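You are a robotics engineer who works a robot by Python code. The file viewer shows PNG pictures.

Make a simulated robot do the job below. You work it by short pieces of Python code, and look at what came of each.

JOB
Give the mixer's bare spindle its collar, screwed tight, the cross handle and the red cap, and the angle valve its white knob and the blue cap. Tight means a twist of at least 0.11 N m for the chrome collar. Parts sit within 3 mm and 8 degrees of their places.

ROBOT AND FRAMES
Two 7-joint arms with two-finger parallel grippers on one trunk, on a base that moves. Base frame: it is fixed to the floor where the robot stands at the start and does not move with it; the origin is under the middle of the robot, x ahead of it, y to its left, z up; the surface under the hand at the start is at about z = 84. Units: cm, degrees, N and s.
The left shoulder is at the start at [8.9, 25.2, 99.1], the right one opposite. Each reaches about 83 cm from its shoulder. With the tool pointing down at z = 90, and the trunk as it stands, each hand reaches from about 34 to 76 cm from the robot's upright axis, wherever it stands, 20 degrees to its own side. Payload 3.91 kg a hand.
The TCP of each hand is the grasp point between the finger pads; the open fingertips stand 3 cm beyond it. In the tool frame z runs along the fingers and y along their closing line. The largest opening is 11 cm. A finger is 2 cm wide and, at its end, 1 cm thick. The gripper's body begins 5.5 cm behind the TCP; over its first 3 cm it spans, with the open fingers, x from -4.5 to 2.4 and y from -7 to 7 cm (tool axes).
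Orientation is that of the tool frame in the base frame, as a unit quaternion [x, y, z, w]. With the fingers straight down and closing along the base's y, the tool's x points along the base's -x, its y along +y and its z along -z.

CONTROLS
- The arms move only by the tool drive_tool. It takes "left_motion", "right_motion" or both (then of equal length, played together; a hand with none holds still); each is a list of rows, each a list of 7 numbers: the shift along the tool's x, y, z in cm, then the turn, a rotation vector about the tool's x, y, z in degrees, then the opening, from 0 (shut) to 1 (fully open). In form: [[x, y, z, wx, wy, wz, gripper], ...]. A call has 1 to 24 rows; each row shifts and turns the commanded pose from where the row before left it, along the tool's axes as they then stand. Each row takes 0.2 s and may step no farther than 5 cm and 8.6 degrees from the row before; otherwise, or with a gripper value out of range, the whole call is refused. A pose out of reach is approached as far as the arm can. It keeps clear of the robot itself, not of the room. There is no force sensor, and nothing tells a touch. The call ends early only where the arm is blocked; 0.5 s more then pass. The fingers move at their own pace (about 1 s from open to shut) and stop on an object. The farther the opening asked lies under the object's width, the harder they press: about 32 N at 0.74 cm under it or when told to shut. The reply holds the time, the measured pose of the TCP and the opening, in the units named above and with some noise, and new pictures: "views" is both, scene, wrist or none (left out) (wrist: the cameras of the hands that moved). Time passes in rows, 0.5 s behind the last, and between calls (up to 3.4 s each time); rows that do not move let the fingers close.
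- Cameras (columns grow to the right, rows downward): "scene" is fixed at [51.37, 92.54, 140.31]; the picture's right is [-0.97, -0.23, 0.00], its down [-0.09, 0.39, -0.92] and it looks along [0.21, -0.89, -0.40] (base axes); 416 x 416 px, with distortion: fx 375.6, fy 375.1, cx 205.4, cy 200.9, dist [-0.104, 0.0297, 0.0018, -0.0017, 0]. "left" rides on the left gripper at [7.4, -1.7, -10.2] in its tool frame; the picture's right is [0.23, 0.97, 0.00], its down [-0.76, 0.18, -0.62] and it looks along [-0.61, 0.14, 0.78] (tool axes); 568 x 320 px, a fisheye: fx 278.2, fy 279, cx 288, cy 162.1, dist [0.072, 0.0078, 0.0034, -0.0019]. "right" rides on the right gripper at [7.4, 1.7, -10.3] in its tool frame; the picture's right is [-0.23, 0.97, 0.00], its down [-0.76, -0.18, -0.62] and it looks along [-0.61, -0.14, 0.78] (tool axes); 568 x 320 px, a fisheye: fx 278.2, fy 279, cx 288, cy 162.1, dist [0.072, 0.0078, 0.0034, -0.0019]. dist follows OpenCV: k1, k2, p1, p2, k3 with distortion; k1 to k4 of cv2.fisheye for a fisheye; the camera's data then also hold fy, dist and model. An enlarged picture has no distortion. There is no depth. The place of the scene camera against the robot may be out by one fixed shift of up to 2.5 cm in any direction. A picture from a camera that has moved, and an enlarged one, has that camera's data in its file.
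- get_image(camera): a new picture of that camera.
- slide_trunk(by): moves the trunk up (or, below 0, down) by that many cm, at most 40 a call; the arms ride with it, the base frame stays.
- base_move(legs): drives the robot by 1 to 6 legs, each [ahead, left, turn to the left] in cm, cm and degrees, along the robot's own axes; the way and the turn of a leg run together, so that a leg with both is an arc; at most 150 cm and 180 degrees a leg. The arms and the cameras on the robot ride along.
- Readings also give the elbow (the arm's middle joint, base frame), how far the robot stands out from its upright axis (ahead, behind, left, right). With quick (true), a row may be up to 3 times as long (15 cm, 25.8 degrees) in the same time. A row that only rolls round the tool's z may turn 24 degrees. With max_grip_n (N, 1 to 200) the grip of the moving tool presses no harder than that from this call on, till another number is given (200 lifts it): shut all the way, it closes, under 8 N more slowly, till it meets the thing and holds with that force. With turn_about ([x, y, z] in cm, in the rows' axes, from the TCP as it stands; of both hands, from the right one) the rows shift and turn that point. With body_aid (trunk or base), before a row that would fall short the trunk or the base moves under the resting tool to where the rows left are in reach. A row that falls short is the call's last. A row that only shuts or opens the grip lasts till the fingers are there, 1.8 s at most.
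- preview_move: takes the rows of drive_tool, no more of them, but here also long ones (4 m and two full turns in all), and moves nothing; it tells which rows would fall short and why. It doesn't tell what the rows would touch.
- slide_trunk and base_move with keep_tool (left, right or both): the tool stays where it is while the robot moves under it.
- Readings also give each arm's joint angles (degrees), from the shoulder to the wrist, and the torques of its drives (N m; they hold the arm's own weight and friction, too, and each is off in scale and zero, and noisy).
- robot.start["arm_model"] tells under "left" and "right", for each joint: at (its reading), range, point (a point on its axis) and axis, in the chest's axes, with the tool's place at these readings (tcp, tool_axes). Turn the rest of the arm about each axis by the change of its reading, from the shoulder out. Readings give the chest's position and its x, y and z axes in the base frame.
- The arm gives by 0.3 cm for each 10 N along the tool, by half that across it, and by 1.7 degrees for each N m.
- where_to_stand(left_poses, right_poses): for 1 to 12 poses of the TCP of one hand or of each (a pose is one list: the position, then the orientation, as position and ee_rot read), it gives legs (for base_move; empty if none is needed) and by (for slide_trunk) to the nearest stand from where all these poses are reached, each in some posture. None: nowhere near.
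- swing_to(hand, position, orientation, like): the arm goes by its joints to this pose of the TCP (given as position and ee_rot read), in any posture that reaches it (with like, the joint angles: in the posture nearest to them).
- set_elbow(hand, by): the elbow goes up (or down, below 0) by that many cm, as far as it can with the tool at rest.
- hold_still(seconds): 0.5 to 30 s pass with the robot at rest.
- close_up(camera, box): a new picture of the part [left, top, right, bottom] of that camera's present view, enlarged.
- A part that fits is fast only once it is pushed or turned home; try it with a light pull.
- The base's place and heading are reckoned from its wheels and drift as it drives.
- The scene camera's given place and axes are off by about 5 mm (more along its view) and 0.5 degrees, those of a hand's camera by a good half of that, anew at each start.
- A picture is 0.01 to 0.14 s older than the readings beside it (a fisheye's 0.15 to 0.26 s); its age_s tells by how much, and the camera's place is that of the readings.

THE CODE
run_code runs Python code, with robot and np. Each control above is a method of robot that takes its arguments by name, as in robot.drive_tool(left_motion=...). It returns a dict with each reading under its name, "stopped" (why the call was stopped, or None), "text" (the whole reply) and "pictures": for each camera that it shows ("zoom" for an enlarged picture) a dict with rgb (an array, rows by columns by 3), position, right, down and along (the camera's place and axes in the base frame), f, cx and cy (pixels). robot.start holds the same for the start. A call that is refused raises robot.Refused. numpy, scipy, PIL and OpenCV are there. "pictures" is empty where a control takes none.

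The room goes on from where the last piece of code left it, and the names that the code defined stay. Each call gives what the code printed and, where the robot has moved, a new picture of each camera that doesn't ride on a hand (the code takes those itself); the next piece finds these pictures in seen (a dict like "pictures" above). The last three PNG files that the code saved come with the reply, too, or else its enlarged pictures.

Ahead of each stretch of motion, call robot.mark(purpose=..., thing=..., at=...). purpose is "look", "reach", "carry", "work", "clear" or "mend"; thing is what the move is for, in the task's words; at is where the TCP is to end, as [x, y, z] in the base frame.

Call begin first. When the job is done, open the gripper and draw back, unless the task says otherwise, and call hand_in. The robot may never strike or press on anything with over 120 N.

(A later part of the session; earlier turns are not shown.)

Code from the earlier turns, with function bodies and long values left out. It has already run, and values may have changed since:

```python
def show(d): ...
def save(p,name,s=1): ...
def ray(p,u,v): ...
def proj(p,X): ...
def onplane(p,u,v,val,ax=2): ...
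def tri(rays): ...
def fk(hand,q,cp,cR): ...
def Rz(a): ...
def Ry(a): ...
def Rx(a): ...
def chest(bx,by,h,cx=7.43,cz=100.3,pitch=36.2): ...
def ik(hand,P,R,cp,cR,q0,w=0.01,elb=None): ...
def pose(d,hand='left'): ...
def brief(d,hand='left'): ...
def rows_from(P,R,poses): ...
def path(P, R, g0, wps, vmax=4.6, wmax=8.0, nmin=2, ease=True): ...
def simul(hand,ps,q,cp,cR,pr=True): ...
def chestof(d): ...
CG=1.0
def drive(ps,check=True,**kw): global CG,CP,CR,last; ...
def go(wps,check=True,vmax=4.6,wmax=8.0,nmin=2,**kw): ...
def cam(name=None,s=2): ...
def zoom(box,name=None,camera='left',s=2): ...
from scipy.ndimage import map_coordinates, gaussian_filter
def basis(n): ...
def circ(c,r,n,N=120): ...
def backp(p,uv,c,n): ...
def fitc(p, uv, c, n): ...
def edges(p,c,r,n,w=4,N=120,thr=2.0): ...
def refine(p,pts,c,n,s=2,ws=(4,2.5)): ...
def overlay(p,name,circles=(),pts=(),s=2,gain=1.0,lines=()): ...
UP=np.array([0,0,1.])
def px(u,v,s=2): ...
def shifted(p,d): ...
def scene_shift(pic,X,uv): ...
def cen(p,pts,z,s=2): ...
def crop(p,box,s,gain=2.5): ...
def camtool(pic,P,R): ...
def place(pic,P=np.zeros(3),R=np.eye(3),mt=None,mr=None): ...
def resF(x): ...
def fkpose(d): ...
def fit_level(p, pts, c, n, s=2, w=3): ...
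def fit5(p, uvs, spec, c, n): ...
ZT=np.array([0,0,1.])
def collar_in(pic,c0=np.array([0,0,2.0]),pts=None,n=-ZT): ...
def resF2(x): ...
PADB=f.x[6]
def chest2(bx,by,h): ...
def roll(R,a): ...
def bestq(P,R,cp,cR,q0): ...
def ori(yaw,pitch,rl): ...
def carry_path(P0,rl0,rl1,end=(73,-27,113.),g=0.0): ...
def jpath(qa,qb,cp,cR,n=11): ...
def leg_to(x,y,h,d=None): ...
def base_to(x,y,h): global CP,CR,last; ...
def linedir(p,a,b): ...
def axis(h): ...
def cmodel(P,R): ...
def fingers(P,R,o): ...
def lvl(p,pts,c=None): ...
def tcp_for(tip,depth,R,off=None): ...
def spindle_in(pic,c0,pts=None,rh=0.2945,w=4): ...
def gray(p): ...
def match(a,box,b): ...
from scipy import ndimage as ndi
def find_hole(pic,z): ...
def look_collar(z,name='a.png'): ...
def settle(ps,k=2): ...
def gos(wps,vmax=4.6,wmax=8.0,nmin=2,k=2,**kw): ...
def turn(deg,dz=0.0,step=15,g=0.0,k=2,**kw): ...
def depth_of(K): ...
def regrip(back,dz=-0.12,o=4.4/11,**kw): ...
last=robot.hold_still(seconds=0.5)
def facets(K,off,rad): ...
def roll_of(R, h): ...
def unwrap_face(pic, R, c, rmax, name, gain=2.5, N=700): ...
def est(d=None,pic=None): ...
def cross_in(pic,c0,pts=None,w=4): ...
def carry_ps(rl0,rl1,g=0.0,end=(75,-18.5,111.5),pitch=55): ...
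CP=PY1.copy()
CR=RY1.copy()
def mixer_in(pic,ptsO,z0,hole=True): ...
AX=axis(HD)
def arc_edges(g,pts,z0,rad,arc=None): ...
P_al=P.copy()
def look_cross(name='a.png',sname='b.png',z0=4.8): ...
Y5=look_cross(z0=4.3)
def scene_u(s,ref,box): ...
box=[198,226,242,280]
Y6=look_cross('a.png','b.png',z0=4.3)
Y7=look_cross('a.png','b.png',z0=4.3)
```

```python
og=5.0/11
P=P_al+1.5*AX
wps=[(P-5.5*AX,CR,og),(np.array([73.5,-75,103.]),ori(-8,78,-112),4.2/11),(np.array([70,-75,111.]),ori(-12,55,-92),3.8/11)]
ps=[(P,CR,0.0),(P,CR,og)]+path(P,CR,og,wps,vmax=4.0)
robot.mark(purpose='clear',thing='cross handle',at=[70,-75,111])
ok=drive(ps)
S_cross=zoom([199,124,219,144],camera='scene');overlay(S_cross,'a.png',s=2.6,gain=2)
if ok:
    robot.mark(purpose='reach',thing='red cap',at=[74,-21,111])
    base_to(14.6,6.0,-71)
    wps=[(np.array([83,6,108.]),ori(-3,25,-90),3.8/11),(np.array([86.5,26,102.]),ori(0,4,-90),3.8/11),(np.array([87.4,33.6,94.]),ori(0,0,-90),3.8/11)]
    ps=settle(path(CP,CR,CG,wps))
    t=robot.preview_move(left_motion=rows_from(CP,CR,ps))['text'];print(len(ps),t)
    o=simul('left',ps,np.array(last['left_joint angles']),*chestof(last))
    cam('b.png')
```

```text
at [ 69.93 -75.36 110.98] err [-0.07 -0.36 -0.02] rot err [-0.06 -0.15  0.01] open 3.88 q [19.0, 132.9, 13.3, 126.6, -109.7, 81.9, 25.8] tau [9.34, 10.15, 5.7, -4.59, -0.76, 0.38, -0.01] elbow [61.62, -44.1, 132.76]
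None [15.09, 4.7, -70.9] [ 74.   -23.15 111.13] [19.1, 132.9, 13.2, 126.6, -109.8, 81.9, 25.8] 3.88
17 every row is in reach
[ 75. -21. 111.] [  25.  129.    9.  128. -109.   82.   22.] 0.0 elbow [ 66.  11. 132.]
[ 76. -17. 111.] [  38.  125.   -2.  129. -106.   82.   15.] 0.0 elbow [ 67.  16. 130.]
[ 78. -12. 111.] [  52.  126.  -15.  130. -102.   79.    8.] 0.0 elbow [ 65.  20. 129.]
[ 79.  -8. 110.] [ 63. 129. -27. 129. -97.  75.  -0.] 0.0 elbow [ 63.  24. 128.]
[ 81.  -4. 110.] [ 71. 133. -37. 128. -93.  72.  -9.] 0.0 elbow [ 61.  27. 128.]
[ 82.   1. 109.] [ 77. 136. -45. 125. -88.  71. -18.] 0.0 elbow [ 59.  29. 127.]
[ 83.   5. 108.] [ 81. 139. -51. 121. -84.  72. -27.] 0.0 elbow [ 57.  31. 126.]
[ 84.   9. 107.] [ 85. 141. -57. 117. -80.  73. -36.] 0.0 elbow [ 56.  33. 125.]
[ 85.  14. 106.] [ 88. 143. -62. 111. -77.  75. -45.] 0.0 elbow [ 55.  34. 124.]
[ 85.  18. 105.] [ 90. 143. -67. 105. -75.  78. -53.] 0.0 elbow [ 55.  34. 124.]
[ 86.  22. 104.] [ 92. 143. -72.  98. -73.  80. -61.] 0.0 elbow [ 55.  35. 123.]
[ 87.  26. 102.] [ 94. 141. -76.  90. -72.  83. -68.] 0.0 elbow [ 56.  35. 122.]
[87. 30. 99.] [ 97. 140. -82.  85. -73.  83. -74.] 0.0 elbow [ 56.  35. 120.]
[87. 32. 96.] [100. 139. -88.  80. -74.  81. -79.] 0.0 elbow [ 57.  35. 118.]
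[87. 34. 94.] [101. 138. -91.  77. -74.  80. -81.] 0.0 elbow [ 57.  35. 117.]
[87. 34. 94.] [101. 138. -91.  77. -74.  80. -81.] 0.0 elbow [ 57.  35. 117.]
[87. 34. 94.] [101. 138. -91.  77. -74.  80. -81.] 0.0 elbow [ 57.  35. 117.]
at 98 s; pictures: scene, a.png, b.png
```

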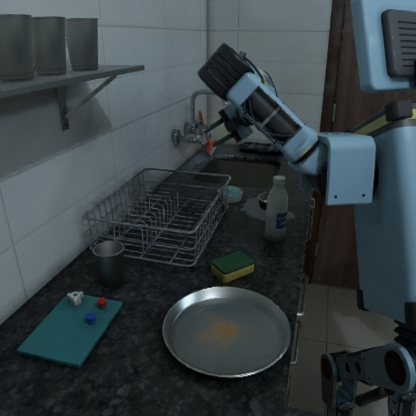

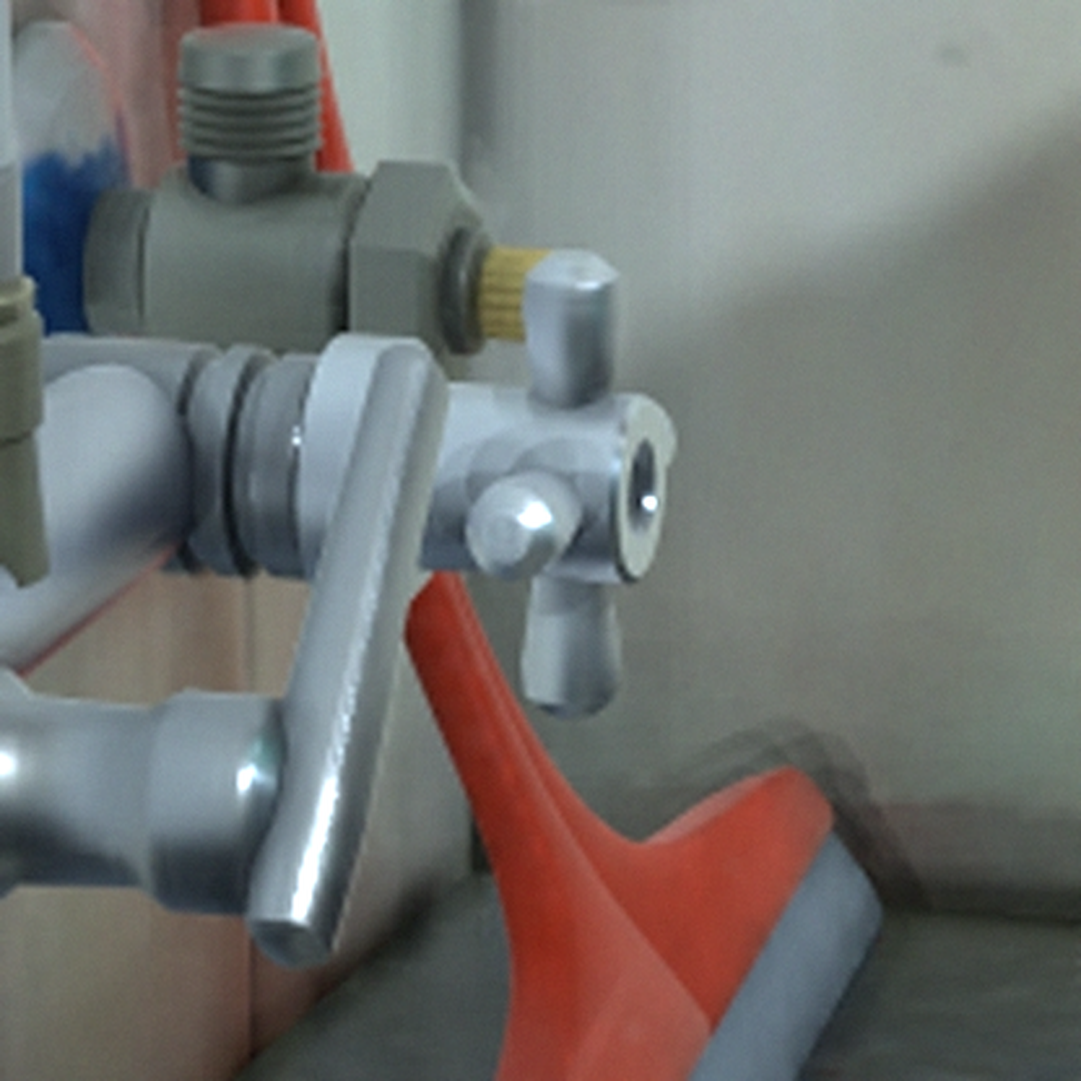

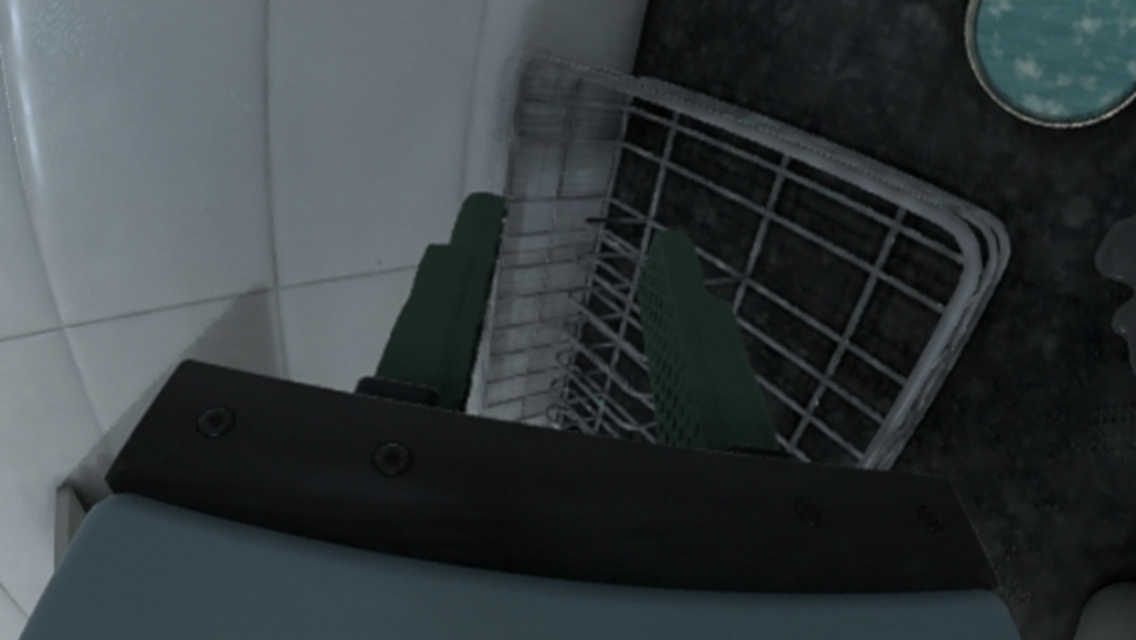

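```python
robot.mark(purpose='reach',thing='red cap',at=[87.5,33.8,89.3])
drive(ps)
C1=cam('a.png');PC1=est(last,C1);RC1=CR.copy();print(PC1)
def find_col(pic,which):
    a=gaussian_filter(pic['rgb'].astype(float),(1,1,0))
    m=(a[...,0]>2*a[...,1])&(a[...,0]>30) if which=='red' else (a[...,2]>1.6*a[...,1])&(a[...,2]>30)
    lab,k=ndi.label(m);i=np.argmax(ndi.sum(m,lab,range(1,k+1)))+1;v,u=ndi.center_of_mass(ndi.binary_fill_holes(lab==i));return u,v
u,v=find_col(C1,'red');C1c=zoom([u-46,v-46,u+46,v+46],'b.png')
C1s=zoom([60,265,130,335],camera='scene');overlay(C1s,'c.png',s=2.6,gain=2)
```

```text
at [87.52 33.73 93.85] err [ 0.12  0.13 -0.15] rot err [-0.08 -0.24 -0.24] open 3.88 q [107.2, 137.7, -89.8, 76.8, -79.4, 84.1, -80.8] tau [-8.46, 4.31, 7.34, -1.12, -0.1, -0.08, -0.03] elbow [56.53, 35.68, 115.33]
[87.551 33.667 93.807]
at 102 s; pictures: scene, a.png, b.png, c.png
```

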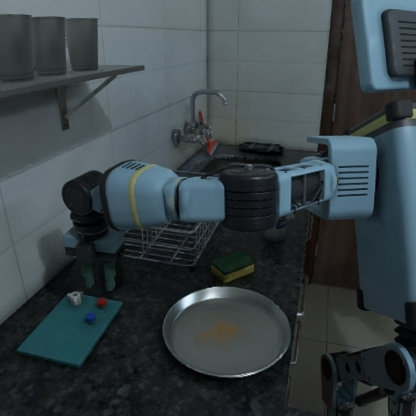

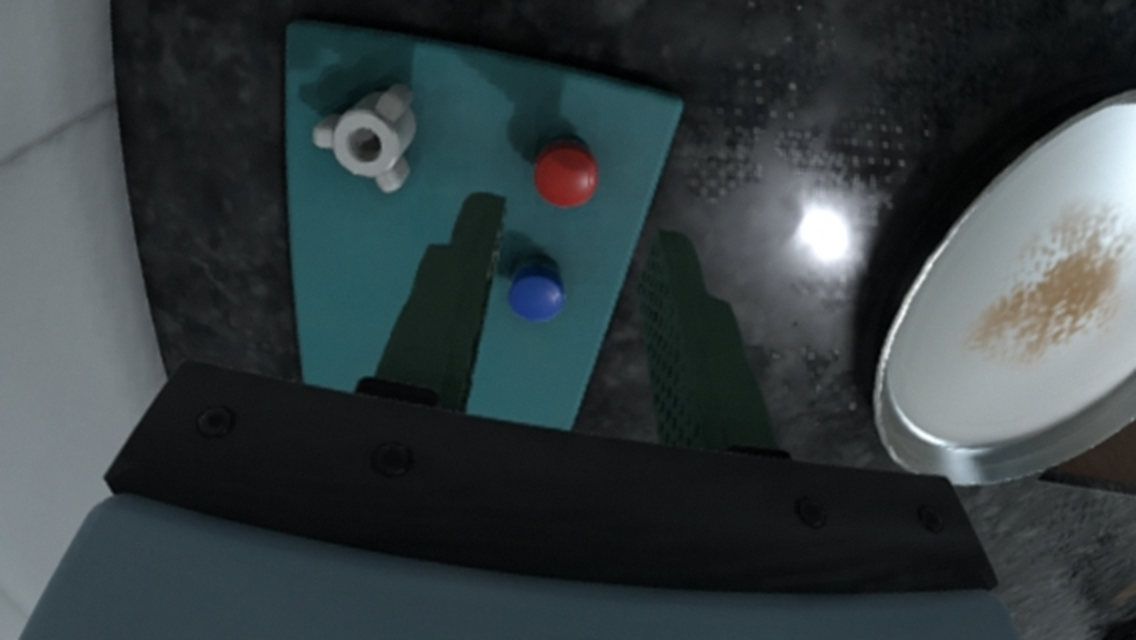

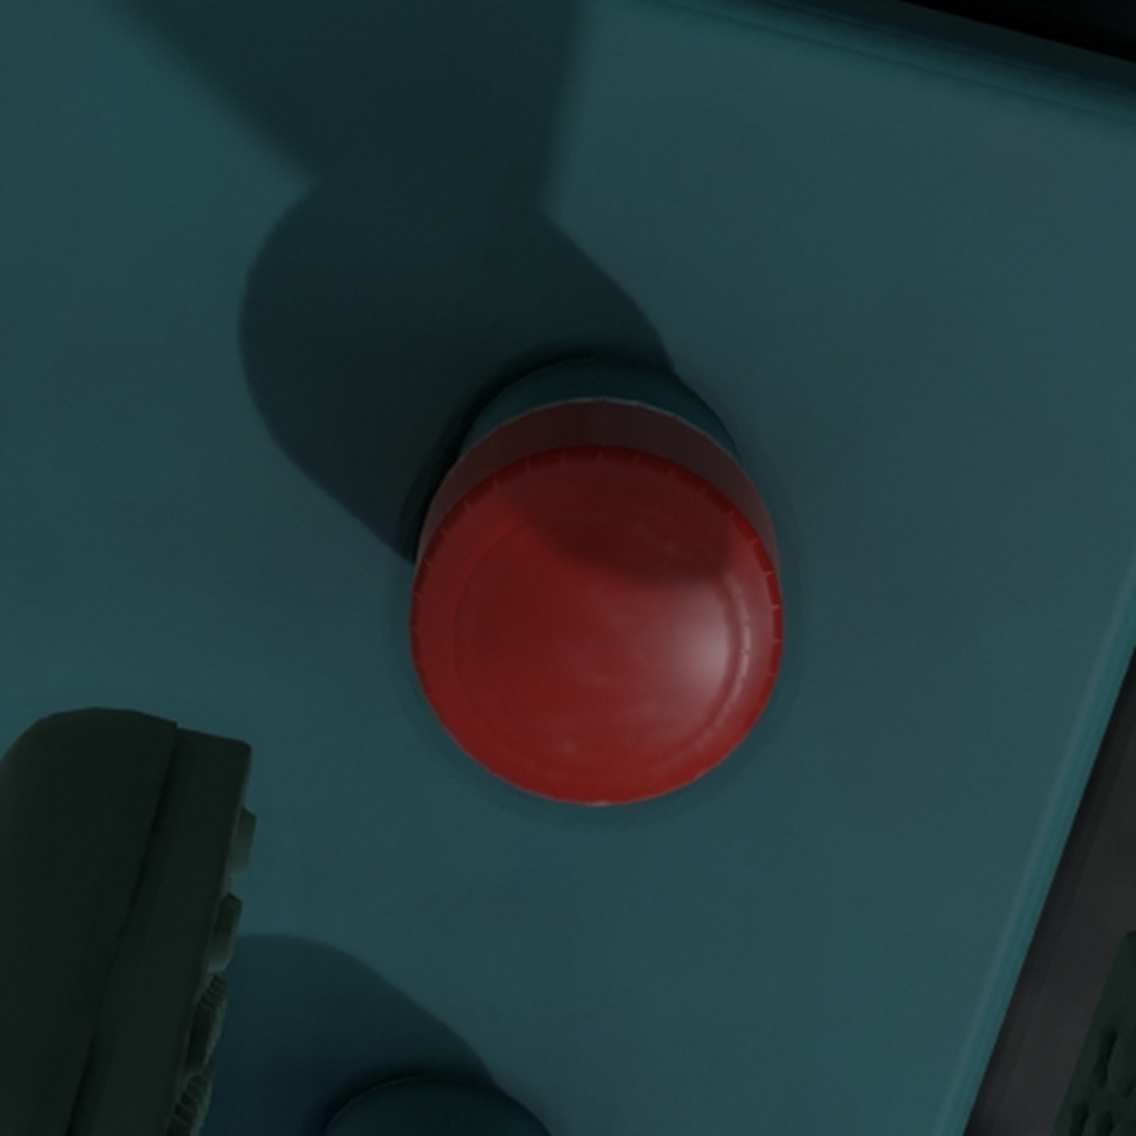

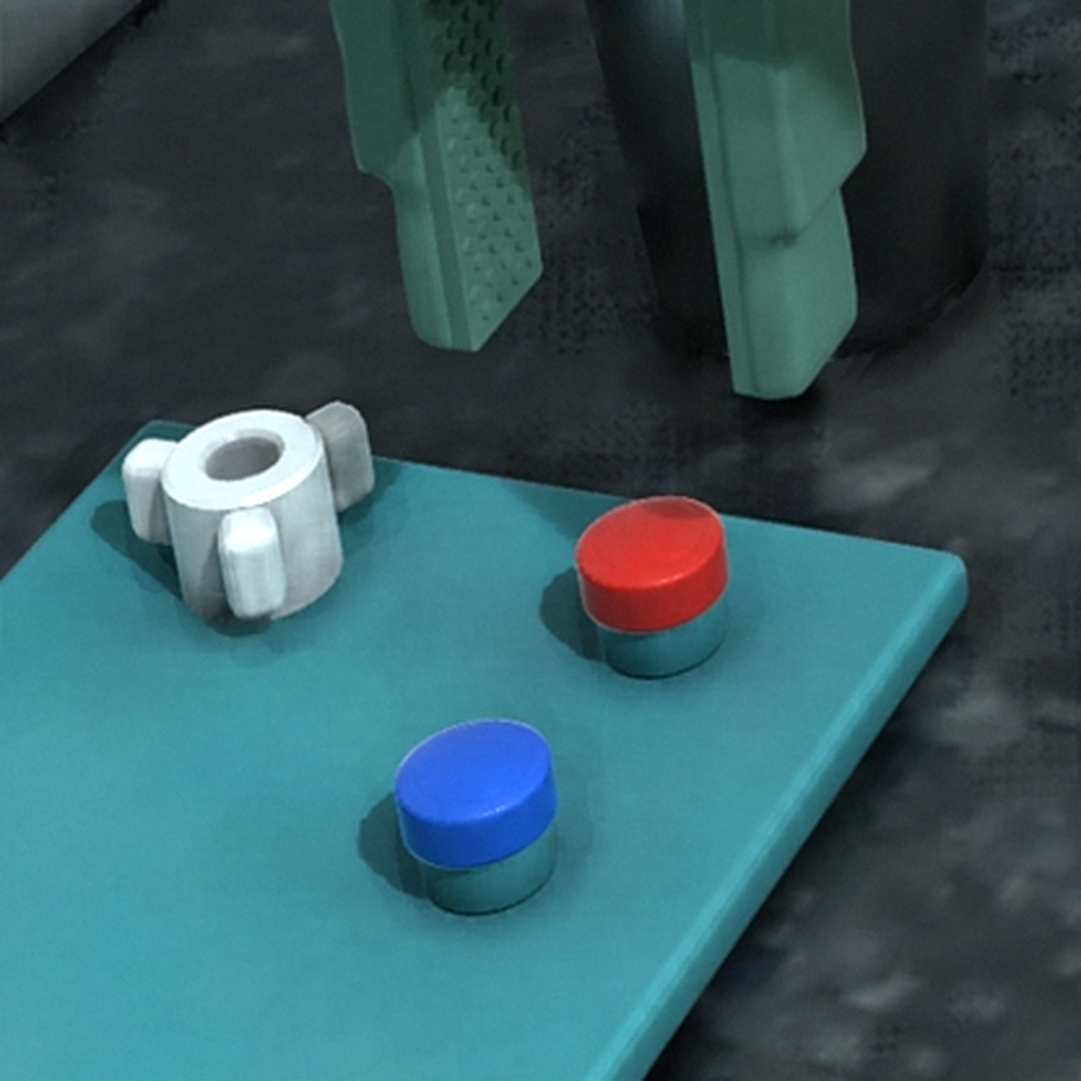

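```python
c1=place(C1c,PC1,RC1)
X=np.array([PC1+RC1@np.array([x*0.97,y*(1.93+PADB),3]) for x,y in((-1,-1),(1,-1),(-1,1))])
dS7,res=scene_shift(C1s,X,np.array([px(477,353,2.6),px(544,270,2.6),px(733,391,2.6)]));print(dS7,res)
cs=shifted(C1s,dS7)
ptsR=[(411,625),(470,500),(597,446),(725,500),(784,625),(715,765),(597,805),(480,765)]
ca=cen(c1,ptsR,86.8);print(ca)
cb=fitc(cs,[px(*q,2.6) for q in[(577,556),(615,510),(675,496),(724,528),(690,574),(625,588)]],np.array([87,34,86.8]),UP);print(cb)
RCc,e=tri([ray(c1,*proj(c1,ca[0])[0]),ray(cs,*proj(cs,cb[0])[0])]);print(RCc,e)
RCc,rt,_=cen(c1,ptsR,RCc[2]);print(RCc,rt)
for dz in(0.6,0.7,0.8,0.9): print('cap bottom',dz,np.linalg.norm((onplane(c1,*px(600,399),RCc[2]-dz)-RCc)[:2]))
for dz in(1.4,1.5,1.6,1.7,1.8): print('holder bottom',dz,np.linalg.norm((onplane(c1,*px(598,357),RCc[2]-dz)-RCc)[:2]))
print('dome ring',fit_level(c1,[(455,640),(520,530),(730,600),(738,650),(690,750),(500,740)],RCc,UP,w=0))
c2=fitc(cs,[px(*q,2.6) for q in[(577,556),(615,510),(675,496),(724,528),(690,574),(625,588)]],RCc,UP)[0]
overlay(cs,'a.png',circles=[(c2,rt,UP),(c2-0.7*UP,rt,UP),(c2-1.6*UP,0.9,UP)],s=2.6,gain=2)
```

```text
[-1.195  0.06  -0.411] [-0.127 -0.832  0.043  0.648  0.082  0.196  0.241 -0.132 -0.123]
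(array([87.901, 33.584, 86.8  ]), np.float64(1.0628574822886248), 0.004989151407529757)
(array([87.925, 33.462, 86.8  ]), np.float64(1.0513757721256054), 0.004654613546700603)
[87.889 33.547 86.866] [0.018644019176239014, 0.018644019176247924]
[87.906 33.556 86.866] 1.058755904060359
cap bottom 0.6 1.0973047945159433
cap bottom 0.7 1.0614626688203446
cap bottom 0.8 1.025622381159911
cap bottom 0.9 0.9897841312015523
holder bottom 1.4 1.0537263386865878
holder bottom 1.5 1.0192517622959378
holder bottom 1.6 0.9847824623764871
holder bottom 1.7 0.9503190130817213
holder bottom 1.8 0.9158620748804696
dome ring (array([0.232, 0.79 ]), 0.008327297754690932)
at 102 s; pictures: a.png
```

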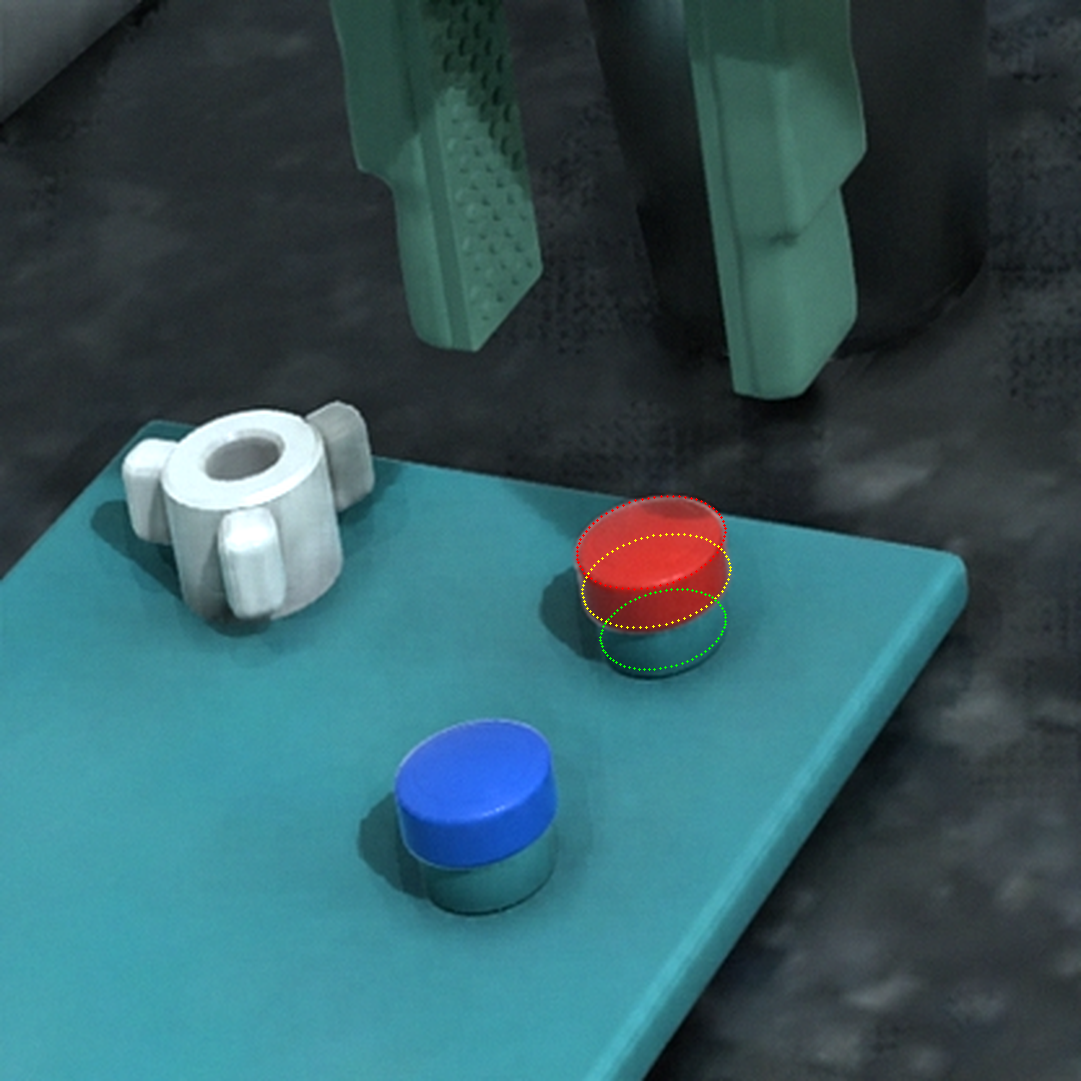

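```python
CP=PC1.copy();CR=RC1.copy()
tg=np.array([RCc[0],RCc[1],89.22])
ps=path(CP,CR,CG,[(tg+[0,0,1.6],CR,3.4/11),(tg,CR,3.4/11)],vmax=1.6)
drive(settle(ps))
C2c=zoom([244,85,332,173],'a.png')
def cap_in(pic,c0,pts=None,w=4,rad=1.055):
    g=place(pic);n=-ZT;c0=np.array(c0,float)
    if pts is not None: c,r_,e,u=refine(g,pts,c0,n,ws=(2.5,2))
    else:
        u=edges(g,c0,rad,n,w);c,r_,e=fitc(g,u,c0,n);u=edges(g,c,r_,n,2);c,r_,e=fitc(g,u,c,n)
    return c,r_,e,g['position']+(c-g['position'])*rad/r_
print(cap_in(C2c,[0,0,2.35],w=10))
overlay(zoom([60,265,130,335],camera='scene'),'b.png',s=2.6,gain=2)
```

```text
at [87.75 33.55 89.28] err [-0.156 -0.006  0.06 ] rot err [-0.08 -0.24 -0.24] open 3.4 q [110.4, 136.3, -96.8, 76.4, -80.5, 78.8, -80.5] tau [-8.22, 2.1, 7.04, -1.68, 0.0, -0.09, -0.04] elbow [57.68, 35.71, 113.69]
(array([-0.049, -0.064,  2.35 ]), np.float64(1.0717521444058098), 0.005502589150958026, array([ 0.067, -0.089,  2.157]))
at 103 s; pictures: scene, a.png, b.png
```

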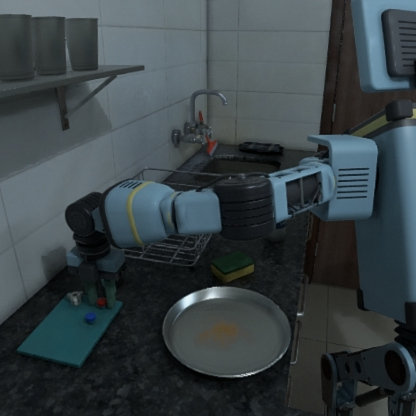

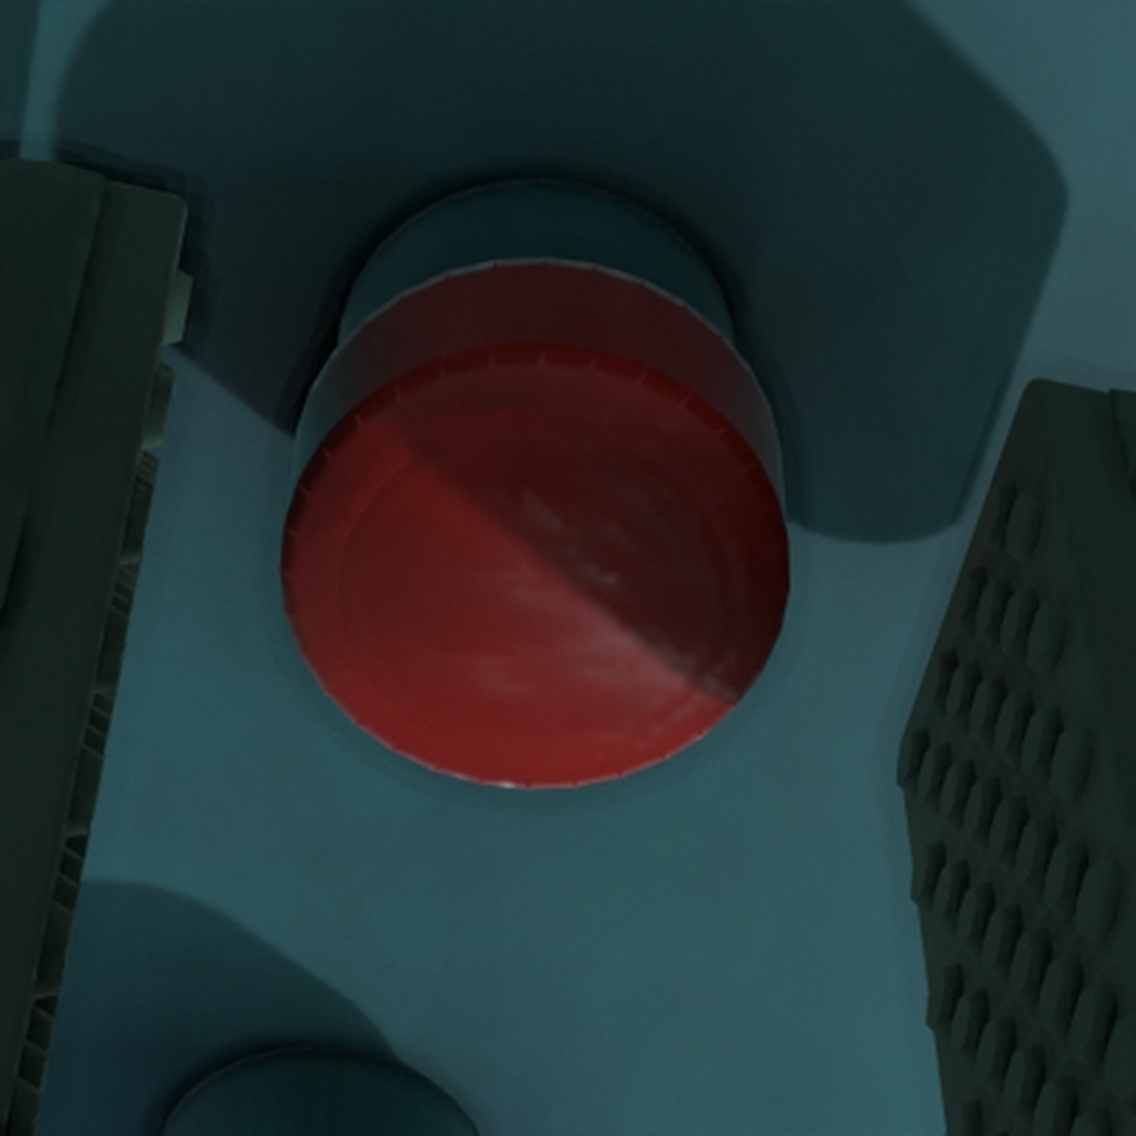

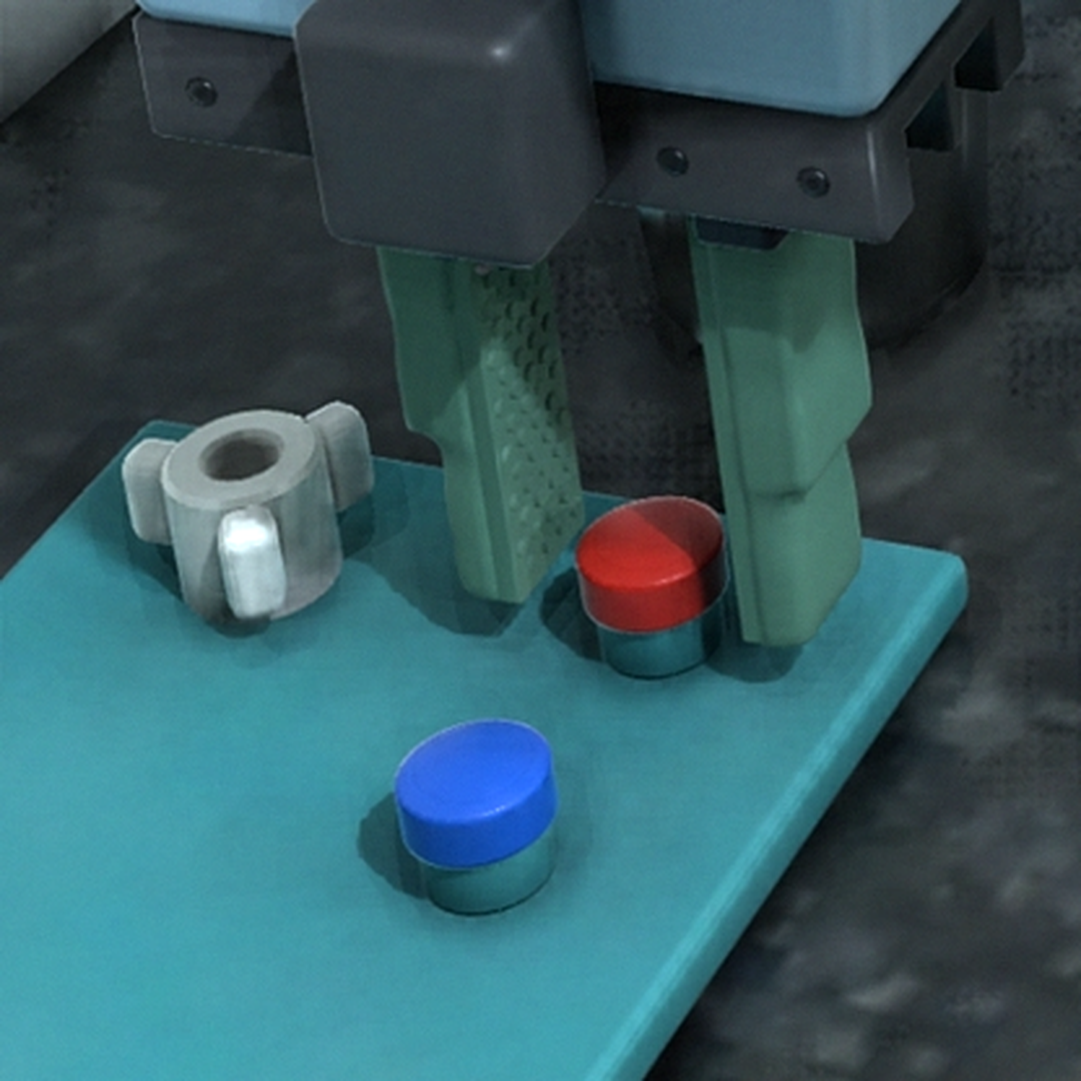

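```python
X=np.array([CP+CR@np.array([x*0.97,y*(1.7+PADB),3]) for x,y in((-1,-1),(1,-1),(-1,1))])
dS8,res=scene_shift(C1s,X,np.array([px(520,603,2.6),px(585,527,2.6),px(742,640,2.6)]));print(dS8,res)
cs=shifted(C1s,dS8);c2=place(C2c,CP,CR)
pts=[(281,570),(350,425),(535,343),(720,420),(790,565),(700,737),(535,787),(370,735)]
ca=fitc(c2,[px(*q) for q in pts],np.array([87,34,86.86]),UP);print(ca)
cb=fitc(cs,[px(*q,2.6) for q in[(577,556),(615,510),(675,496),(724,528),(690,574),(625,588)]],np.array([87,34,86.8]),UP)
Xc,e=tri([ray(c2,*proj(c2,ca[0])[0]),ray(cs,*proj(cs,cb[0])[0])]);print(Xc,e,'tool',CR.T@(Xc-CP))
print(fitc(c2,[px(*q) for q in pts],Xc,UP))
for dz in(0.6,0.7,0.8): print('cap bottom',dz,np.linalg.norm((onplane(c2,*px(535,259),Xc[2]-dz)-Xc)[:2]))
```

```text
[-1.563  0.826  0.332] [ 0.503  0.693  0.163 -1.427 -0.659  0.697  0.131  0.098  0.1  ]
(array([87.998, 33.643, 86.86 ]), np.float64(1.0524164111796053), 0.002082508089665369)
[87.992 33.578 86.95 ] [0.019945793338697237, 0.01994579333870466] tool [-0.022 -0.086  2.27 ]
(array([88.009, 33.589, 86.95 ]), np.float64(1.0447703459210158), 0.0020728656678621338)
cap bottom 0.6 1.1303835789658534
cap bottom 0.7 1.0804158079686468
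cap bottom 0.8 1.030454035714594
at 103 s; pictures: none, as the robot has not moved
```

```python
P=CP+CR@np.array([-0.03,-0.08,-0.03])
drive([(P,CR,CG),(P,CR,0.0)],max_grip_n=25)
if 1.9<last['left_opening']<2.2:
    robot.mark(purpose='carry',thing='red cap',at=[70.5,-74,111.5])
    gos([(CP+[0,0,2.2],CR,0)],vmax=0.8,k=1)
    C3c=zoom([244,85,332,173],'a.png');print(cap_in(C3c,[0,0,2.33],w=6,rad=1.05))
    C3s=zoom([60,265,130,335],camera='scene');overlay(C3s,'b.png',s=2.6,gain=2)
```

```text
at [87.82 33.44 89.28] err [-0.166 -0.146  0.03 ] rot err [-0.08 -0.24 -0.24] open 1.99 q [110.4, 136.1, -96.8, 76.1, -80.4, 78.8, -80.7] tau [-8.79, 3.54, 7.31, -1.01, 0.02, -0.08, -0.02] elbow [57.66, 35.68, 113.34]
at [87.86 33.45 91.49] err [-0.126 -0.136  0.04 ] rot err [-0.08 -0.24 -0.24] open 1.99 q [108.1, 136.6, -93.6, 76.3, -79.2, 80.8, -80.8] tau [-8.33, 4.15, 7.71, -1.35, 0.02, -0.08, 0.01] elbow [57.28, 35.8, 114.62]
(array([-0.051,  0.   ,  2.33 ]), np.float64(1.0585265041699183), 0.0028839859345395347, array([ 0.009, -0.013,  2.231]))
at 105 s; pictures: scene, a.png, b.png
```

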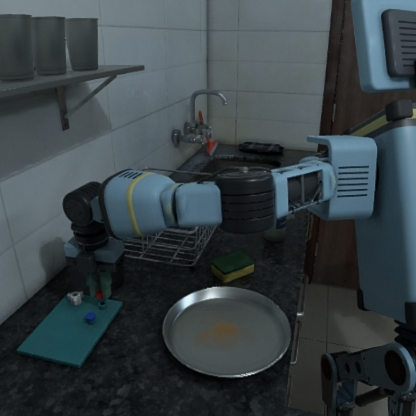

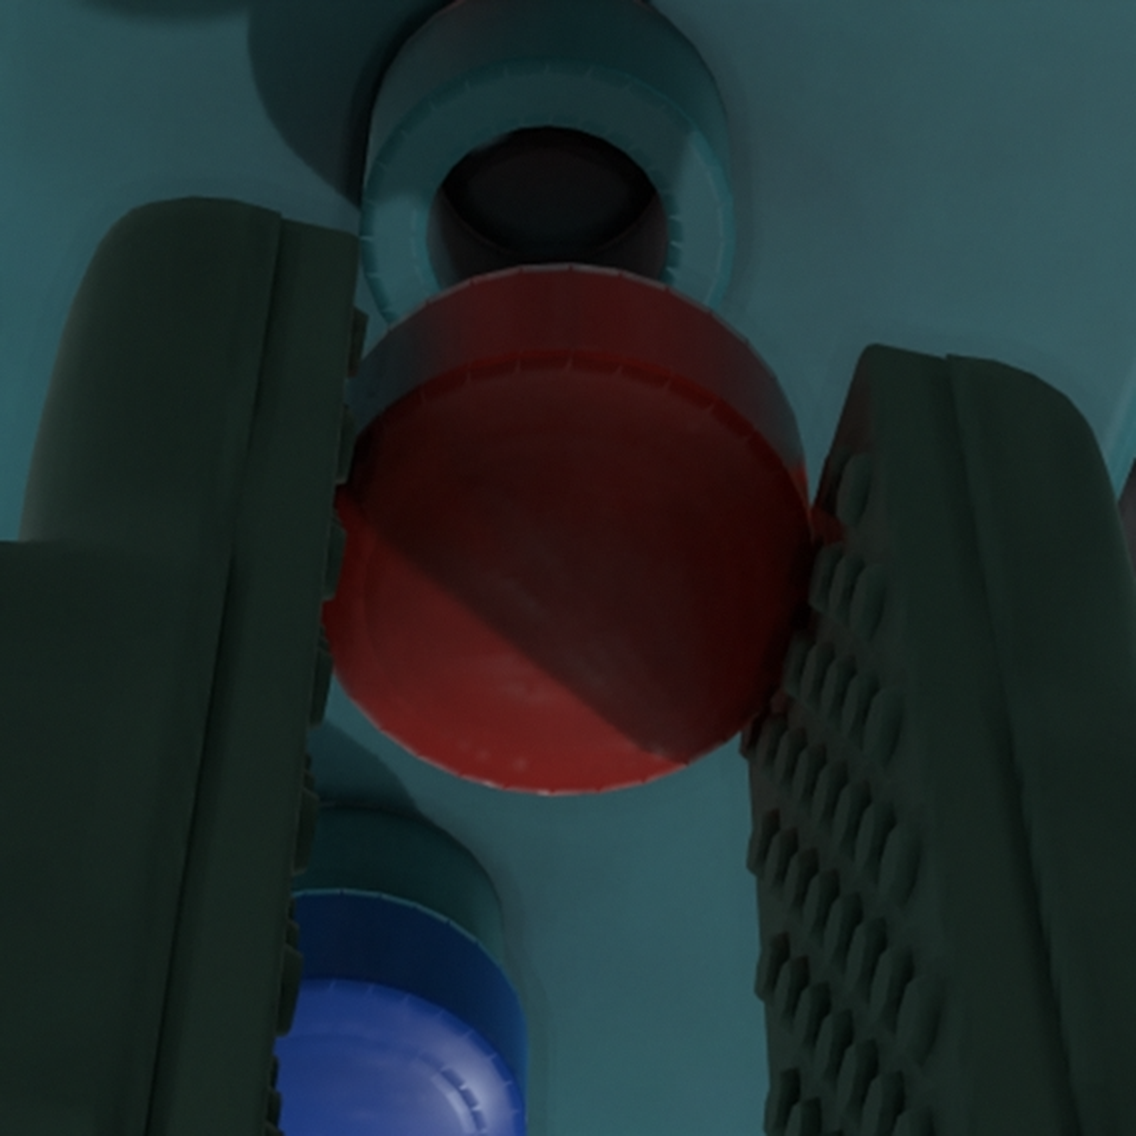

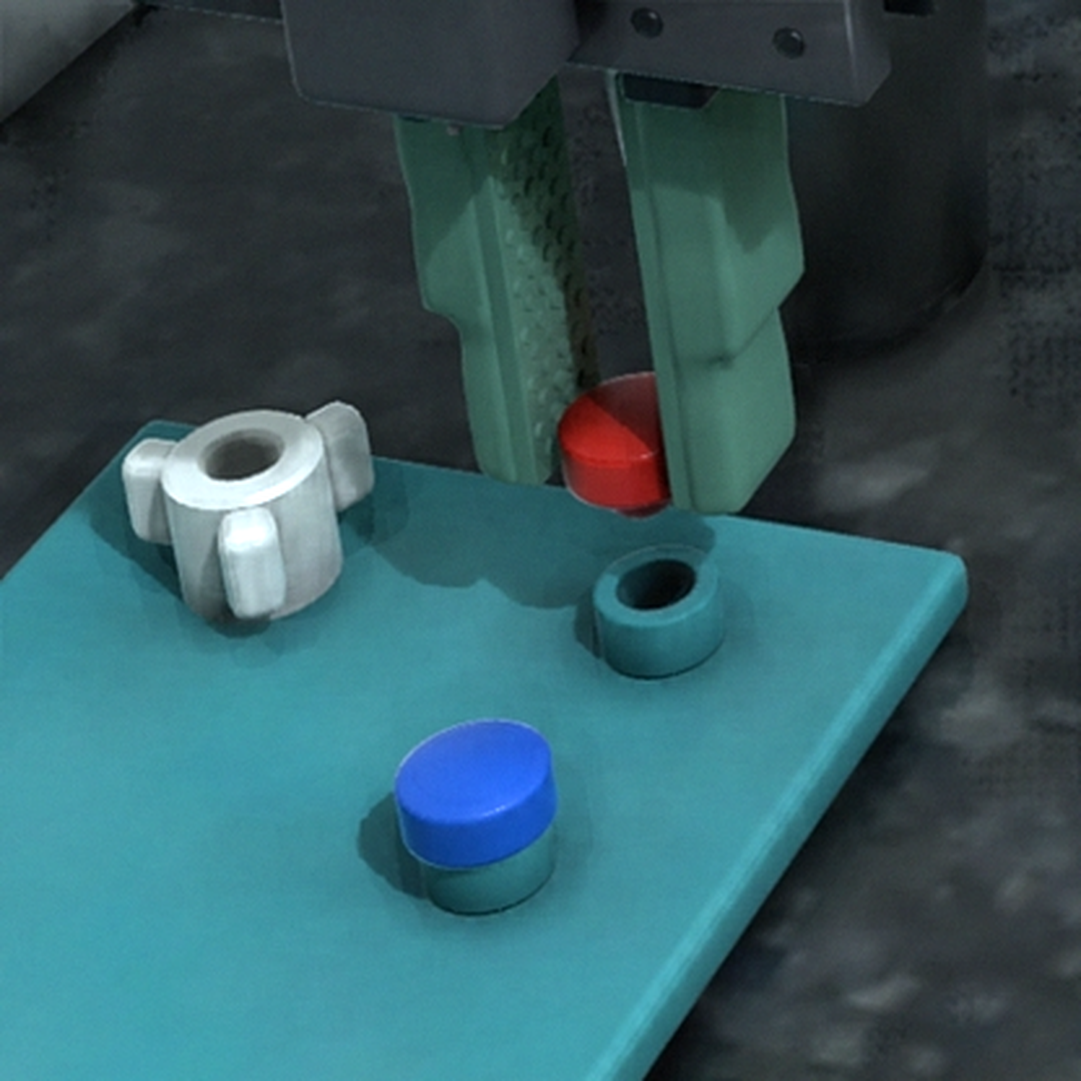

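```python
def carry_ps(rl0,rl1,g=0.0,end=(75,-21,111.5),pitch=55,up=4.5):
    wps=[(CP+[0,0,up],ori(0,0,rl0),g),(np.array([CP[0]-1.5 if CP[0]<90 else 89.5,29.5,103.]),ori(0,4,rl0+(rl1-rl0)*0.15),g),(np.array([83.5,7,108.5]),ori(-3,25,rl0+(rl1-rl0)*0.6),g),(np.array(end,float),ori(-13,pitch,rl1),g)]
    return path(CP,CR,CG,wps)
ps=carry_ps(-90,-160)
o=simul('left',ps,np.array(last['left_joint angles']),*chestof(last),pr=False);print(o[-1][0].round(),o[-1][2][3].round())
ok=drive(ps)
if ok and last['left_elbow'][2]>122 and last['left_opening']>1.9:
    base_to(10.6,-47,-71)
    D1=cam('a.png');PD1=est(last,D1);RD1=pose(last)[1]
    print(cap_in(zoom([244,85,332,173]),[-0.05,0,2.33],w=4,rad=1.05))
    uv=proj(place(D1,PD1,RD1),[87.1,-75,98.5])[0];print(uv)
    D1m=zoom([uv[0]-35,uv[1]-35,uv[0]+35,uv[1]+35],'b.png')
```

```text
[  26.  130.    8.  129. -111.   81.   90.] [ 66.  11. 132.]
at [ 74.79 -20.9  111.76] err [-0.21  0.1   0.26] rot err [-0.21  0.03 -0.14] open 1.99 q [25.4, 125.5, 11.5, 129.1, -112.5, 85.6, 88.0] tau [9.41, 10.66, 5.77, -4.2, -0.96, 0.12, -0.05] elbow [67.28, 11.63, 130.04]
None [10.1, -45.79, -71.6] [ 69.87 -72.56 111.78] [25.5, 125.5, 11.4, 129.1, -112.5, 85.6, 87.9] 1.99
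(array([-0.069,  0.01 ,  2.33 ]), np.float64(1.0506982023681972), 0.005564143983266989, array([-0.064,  0.009,  2.322]))
[274.324  47.888]
at 112 s; pictures: scene, a.png, b.png
```

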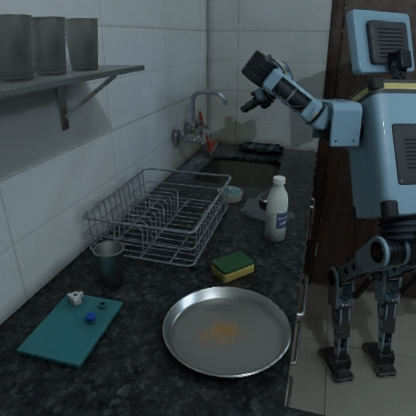

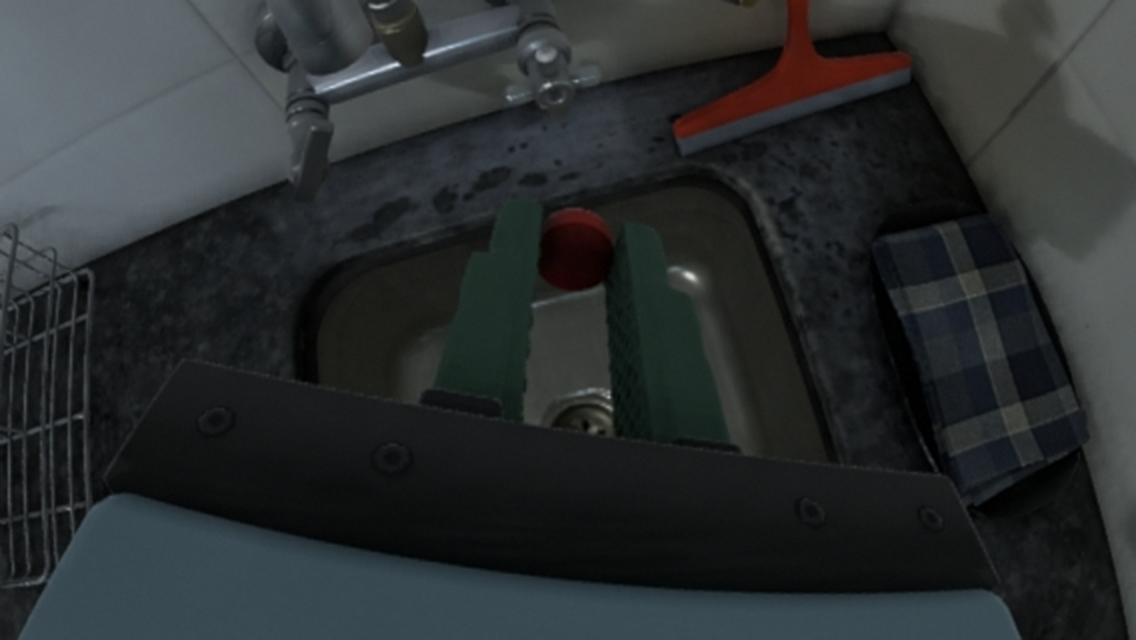

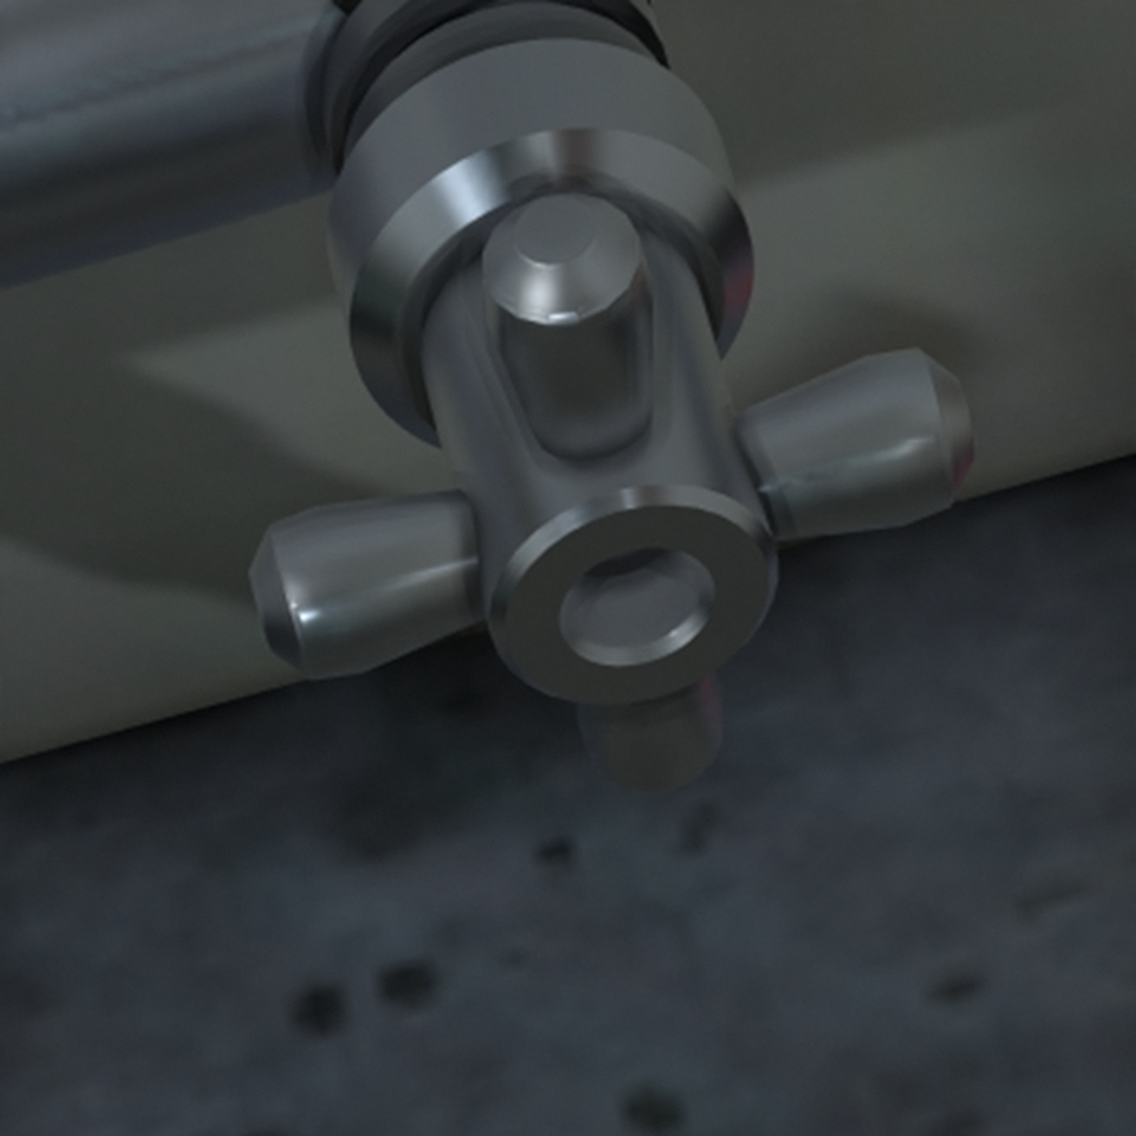

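```python
d1=place(D1m,PD1,RD1);n=-axis(-3.5)
FACE=onplane(d1,*px(637,606),98.55);print(FACE)
c,r_,e,u=refine(d1,[(500,635),(560,533),(660,505),(765,570),(720,665),(610,704)],FACE,n,ws=(2,1.5));print(c,r_,e)
o=fit5(d1,[u],[(0,1.05)],c,n);print(o,np.degrees(np.arctan2(-o[1][1],-o[1][0])))
print('wall foot',linedir(d1,px(0,765),px(1136,455)),linedir(place(D1,PD1,RD1),px(92,263),px(780,50)))
HD=linedir(place(D1,PD1,RD1),px(92,263),px(780,50))-90;HD=float(np.clip(HD,-4.5,-2.5));AX=axis(HD)
CP=PD1.copy();CR=RD1.copy()
R3=ori(HD,90,-172)
tgt=FACE-(3.75+3.2)*AX
robot.mark(purpose='carry',thing='red cap to the cross handle',at=[float(x) for x in tgt])
gos([(np.array([73.5,-74,102.5]),ori(-7,80,-168),0),(tgt,R3,0)],vmax=3.5)
D2=cam();PD2=est(last,D2);RD2=pose(last)[1]
D2c=zoom([238,55,338,155],'a.png')
D2s=zoom([205,124,225,144],camera='scene');overlay(D2s,'b.png',s=2.6,gain=2)
```

```text
[ 86.831 -75.374  98.55 ]
[ 86.832 -75.364  98.532] 1.0570010296476964 0.002472659100458019
(array([ 86.675, -75.343,  98.72 ]), array([-0.998,  0.064, -0.002]), 0.002799433524955486) -3.669967402988851
wall foot 86.16702839002696 86.14603340566345
at [ 79.94 -74.94  98.54] err [ 0.043 -0.034 -0.01 ] rot err [-0.21 -0.03 -0.21] open 1.99 q [-21.0, 131.6, 9.1, 113.6, -154.4, 100.9, 136.4] tau [15.12, 6.9, 4.72, -2.05, -0.57, 0.84, -0.11] elbow [65.49, -55.03, 122.66]
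at 114 s; pictures: scene, a.png, b.png
```

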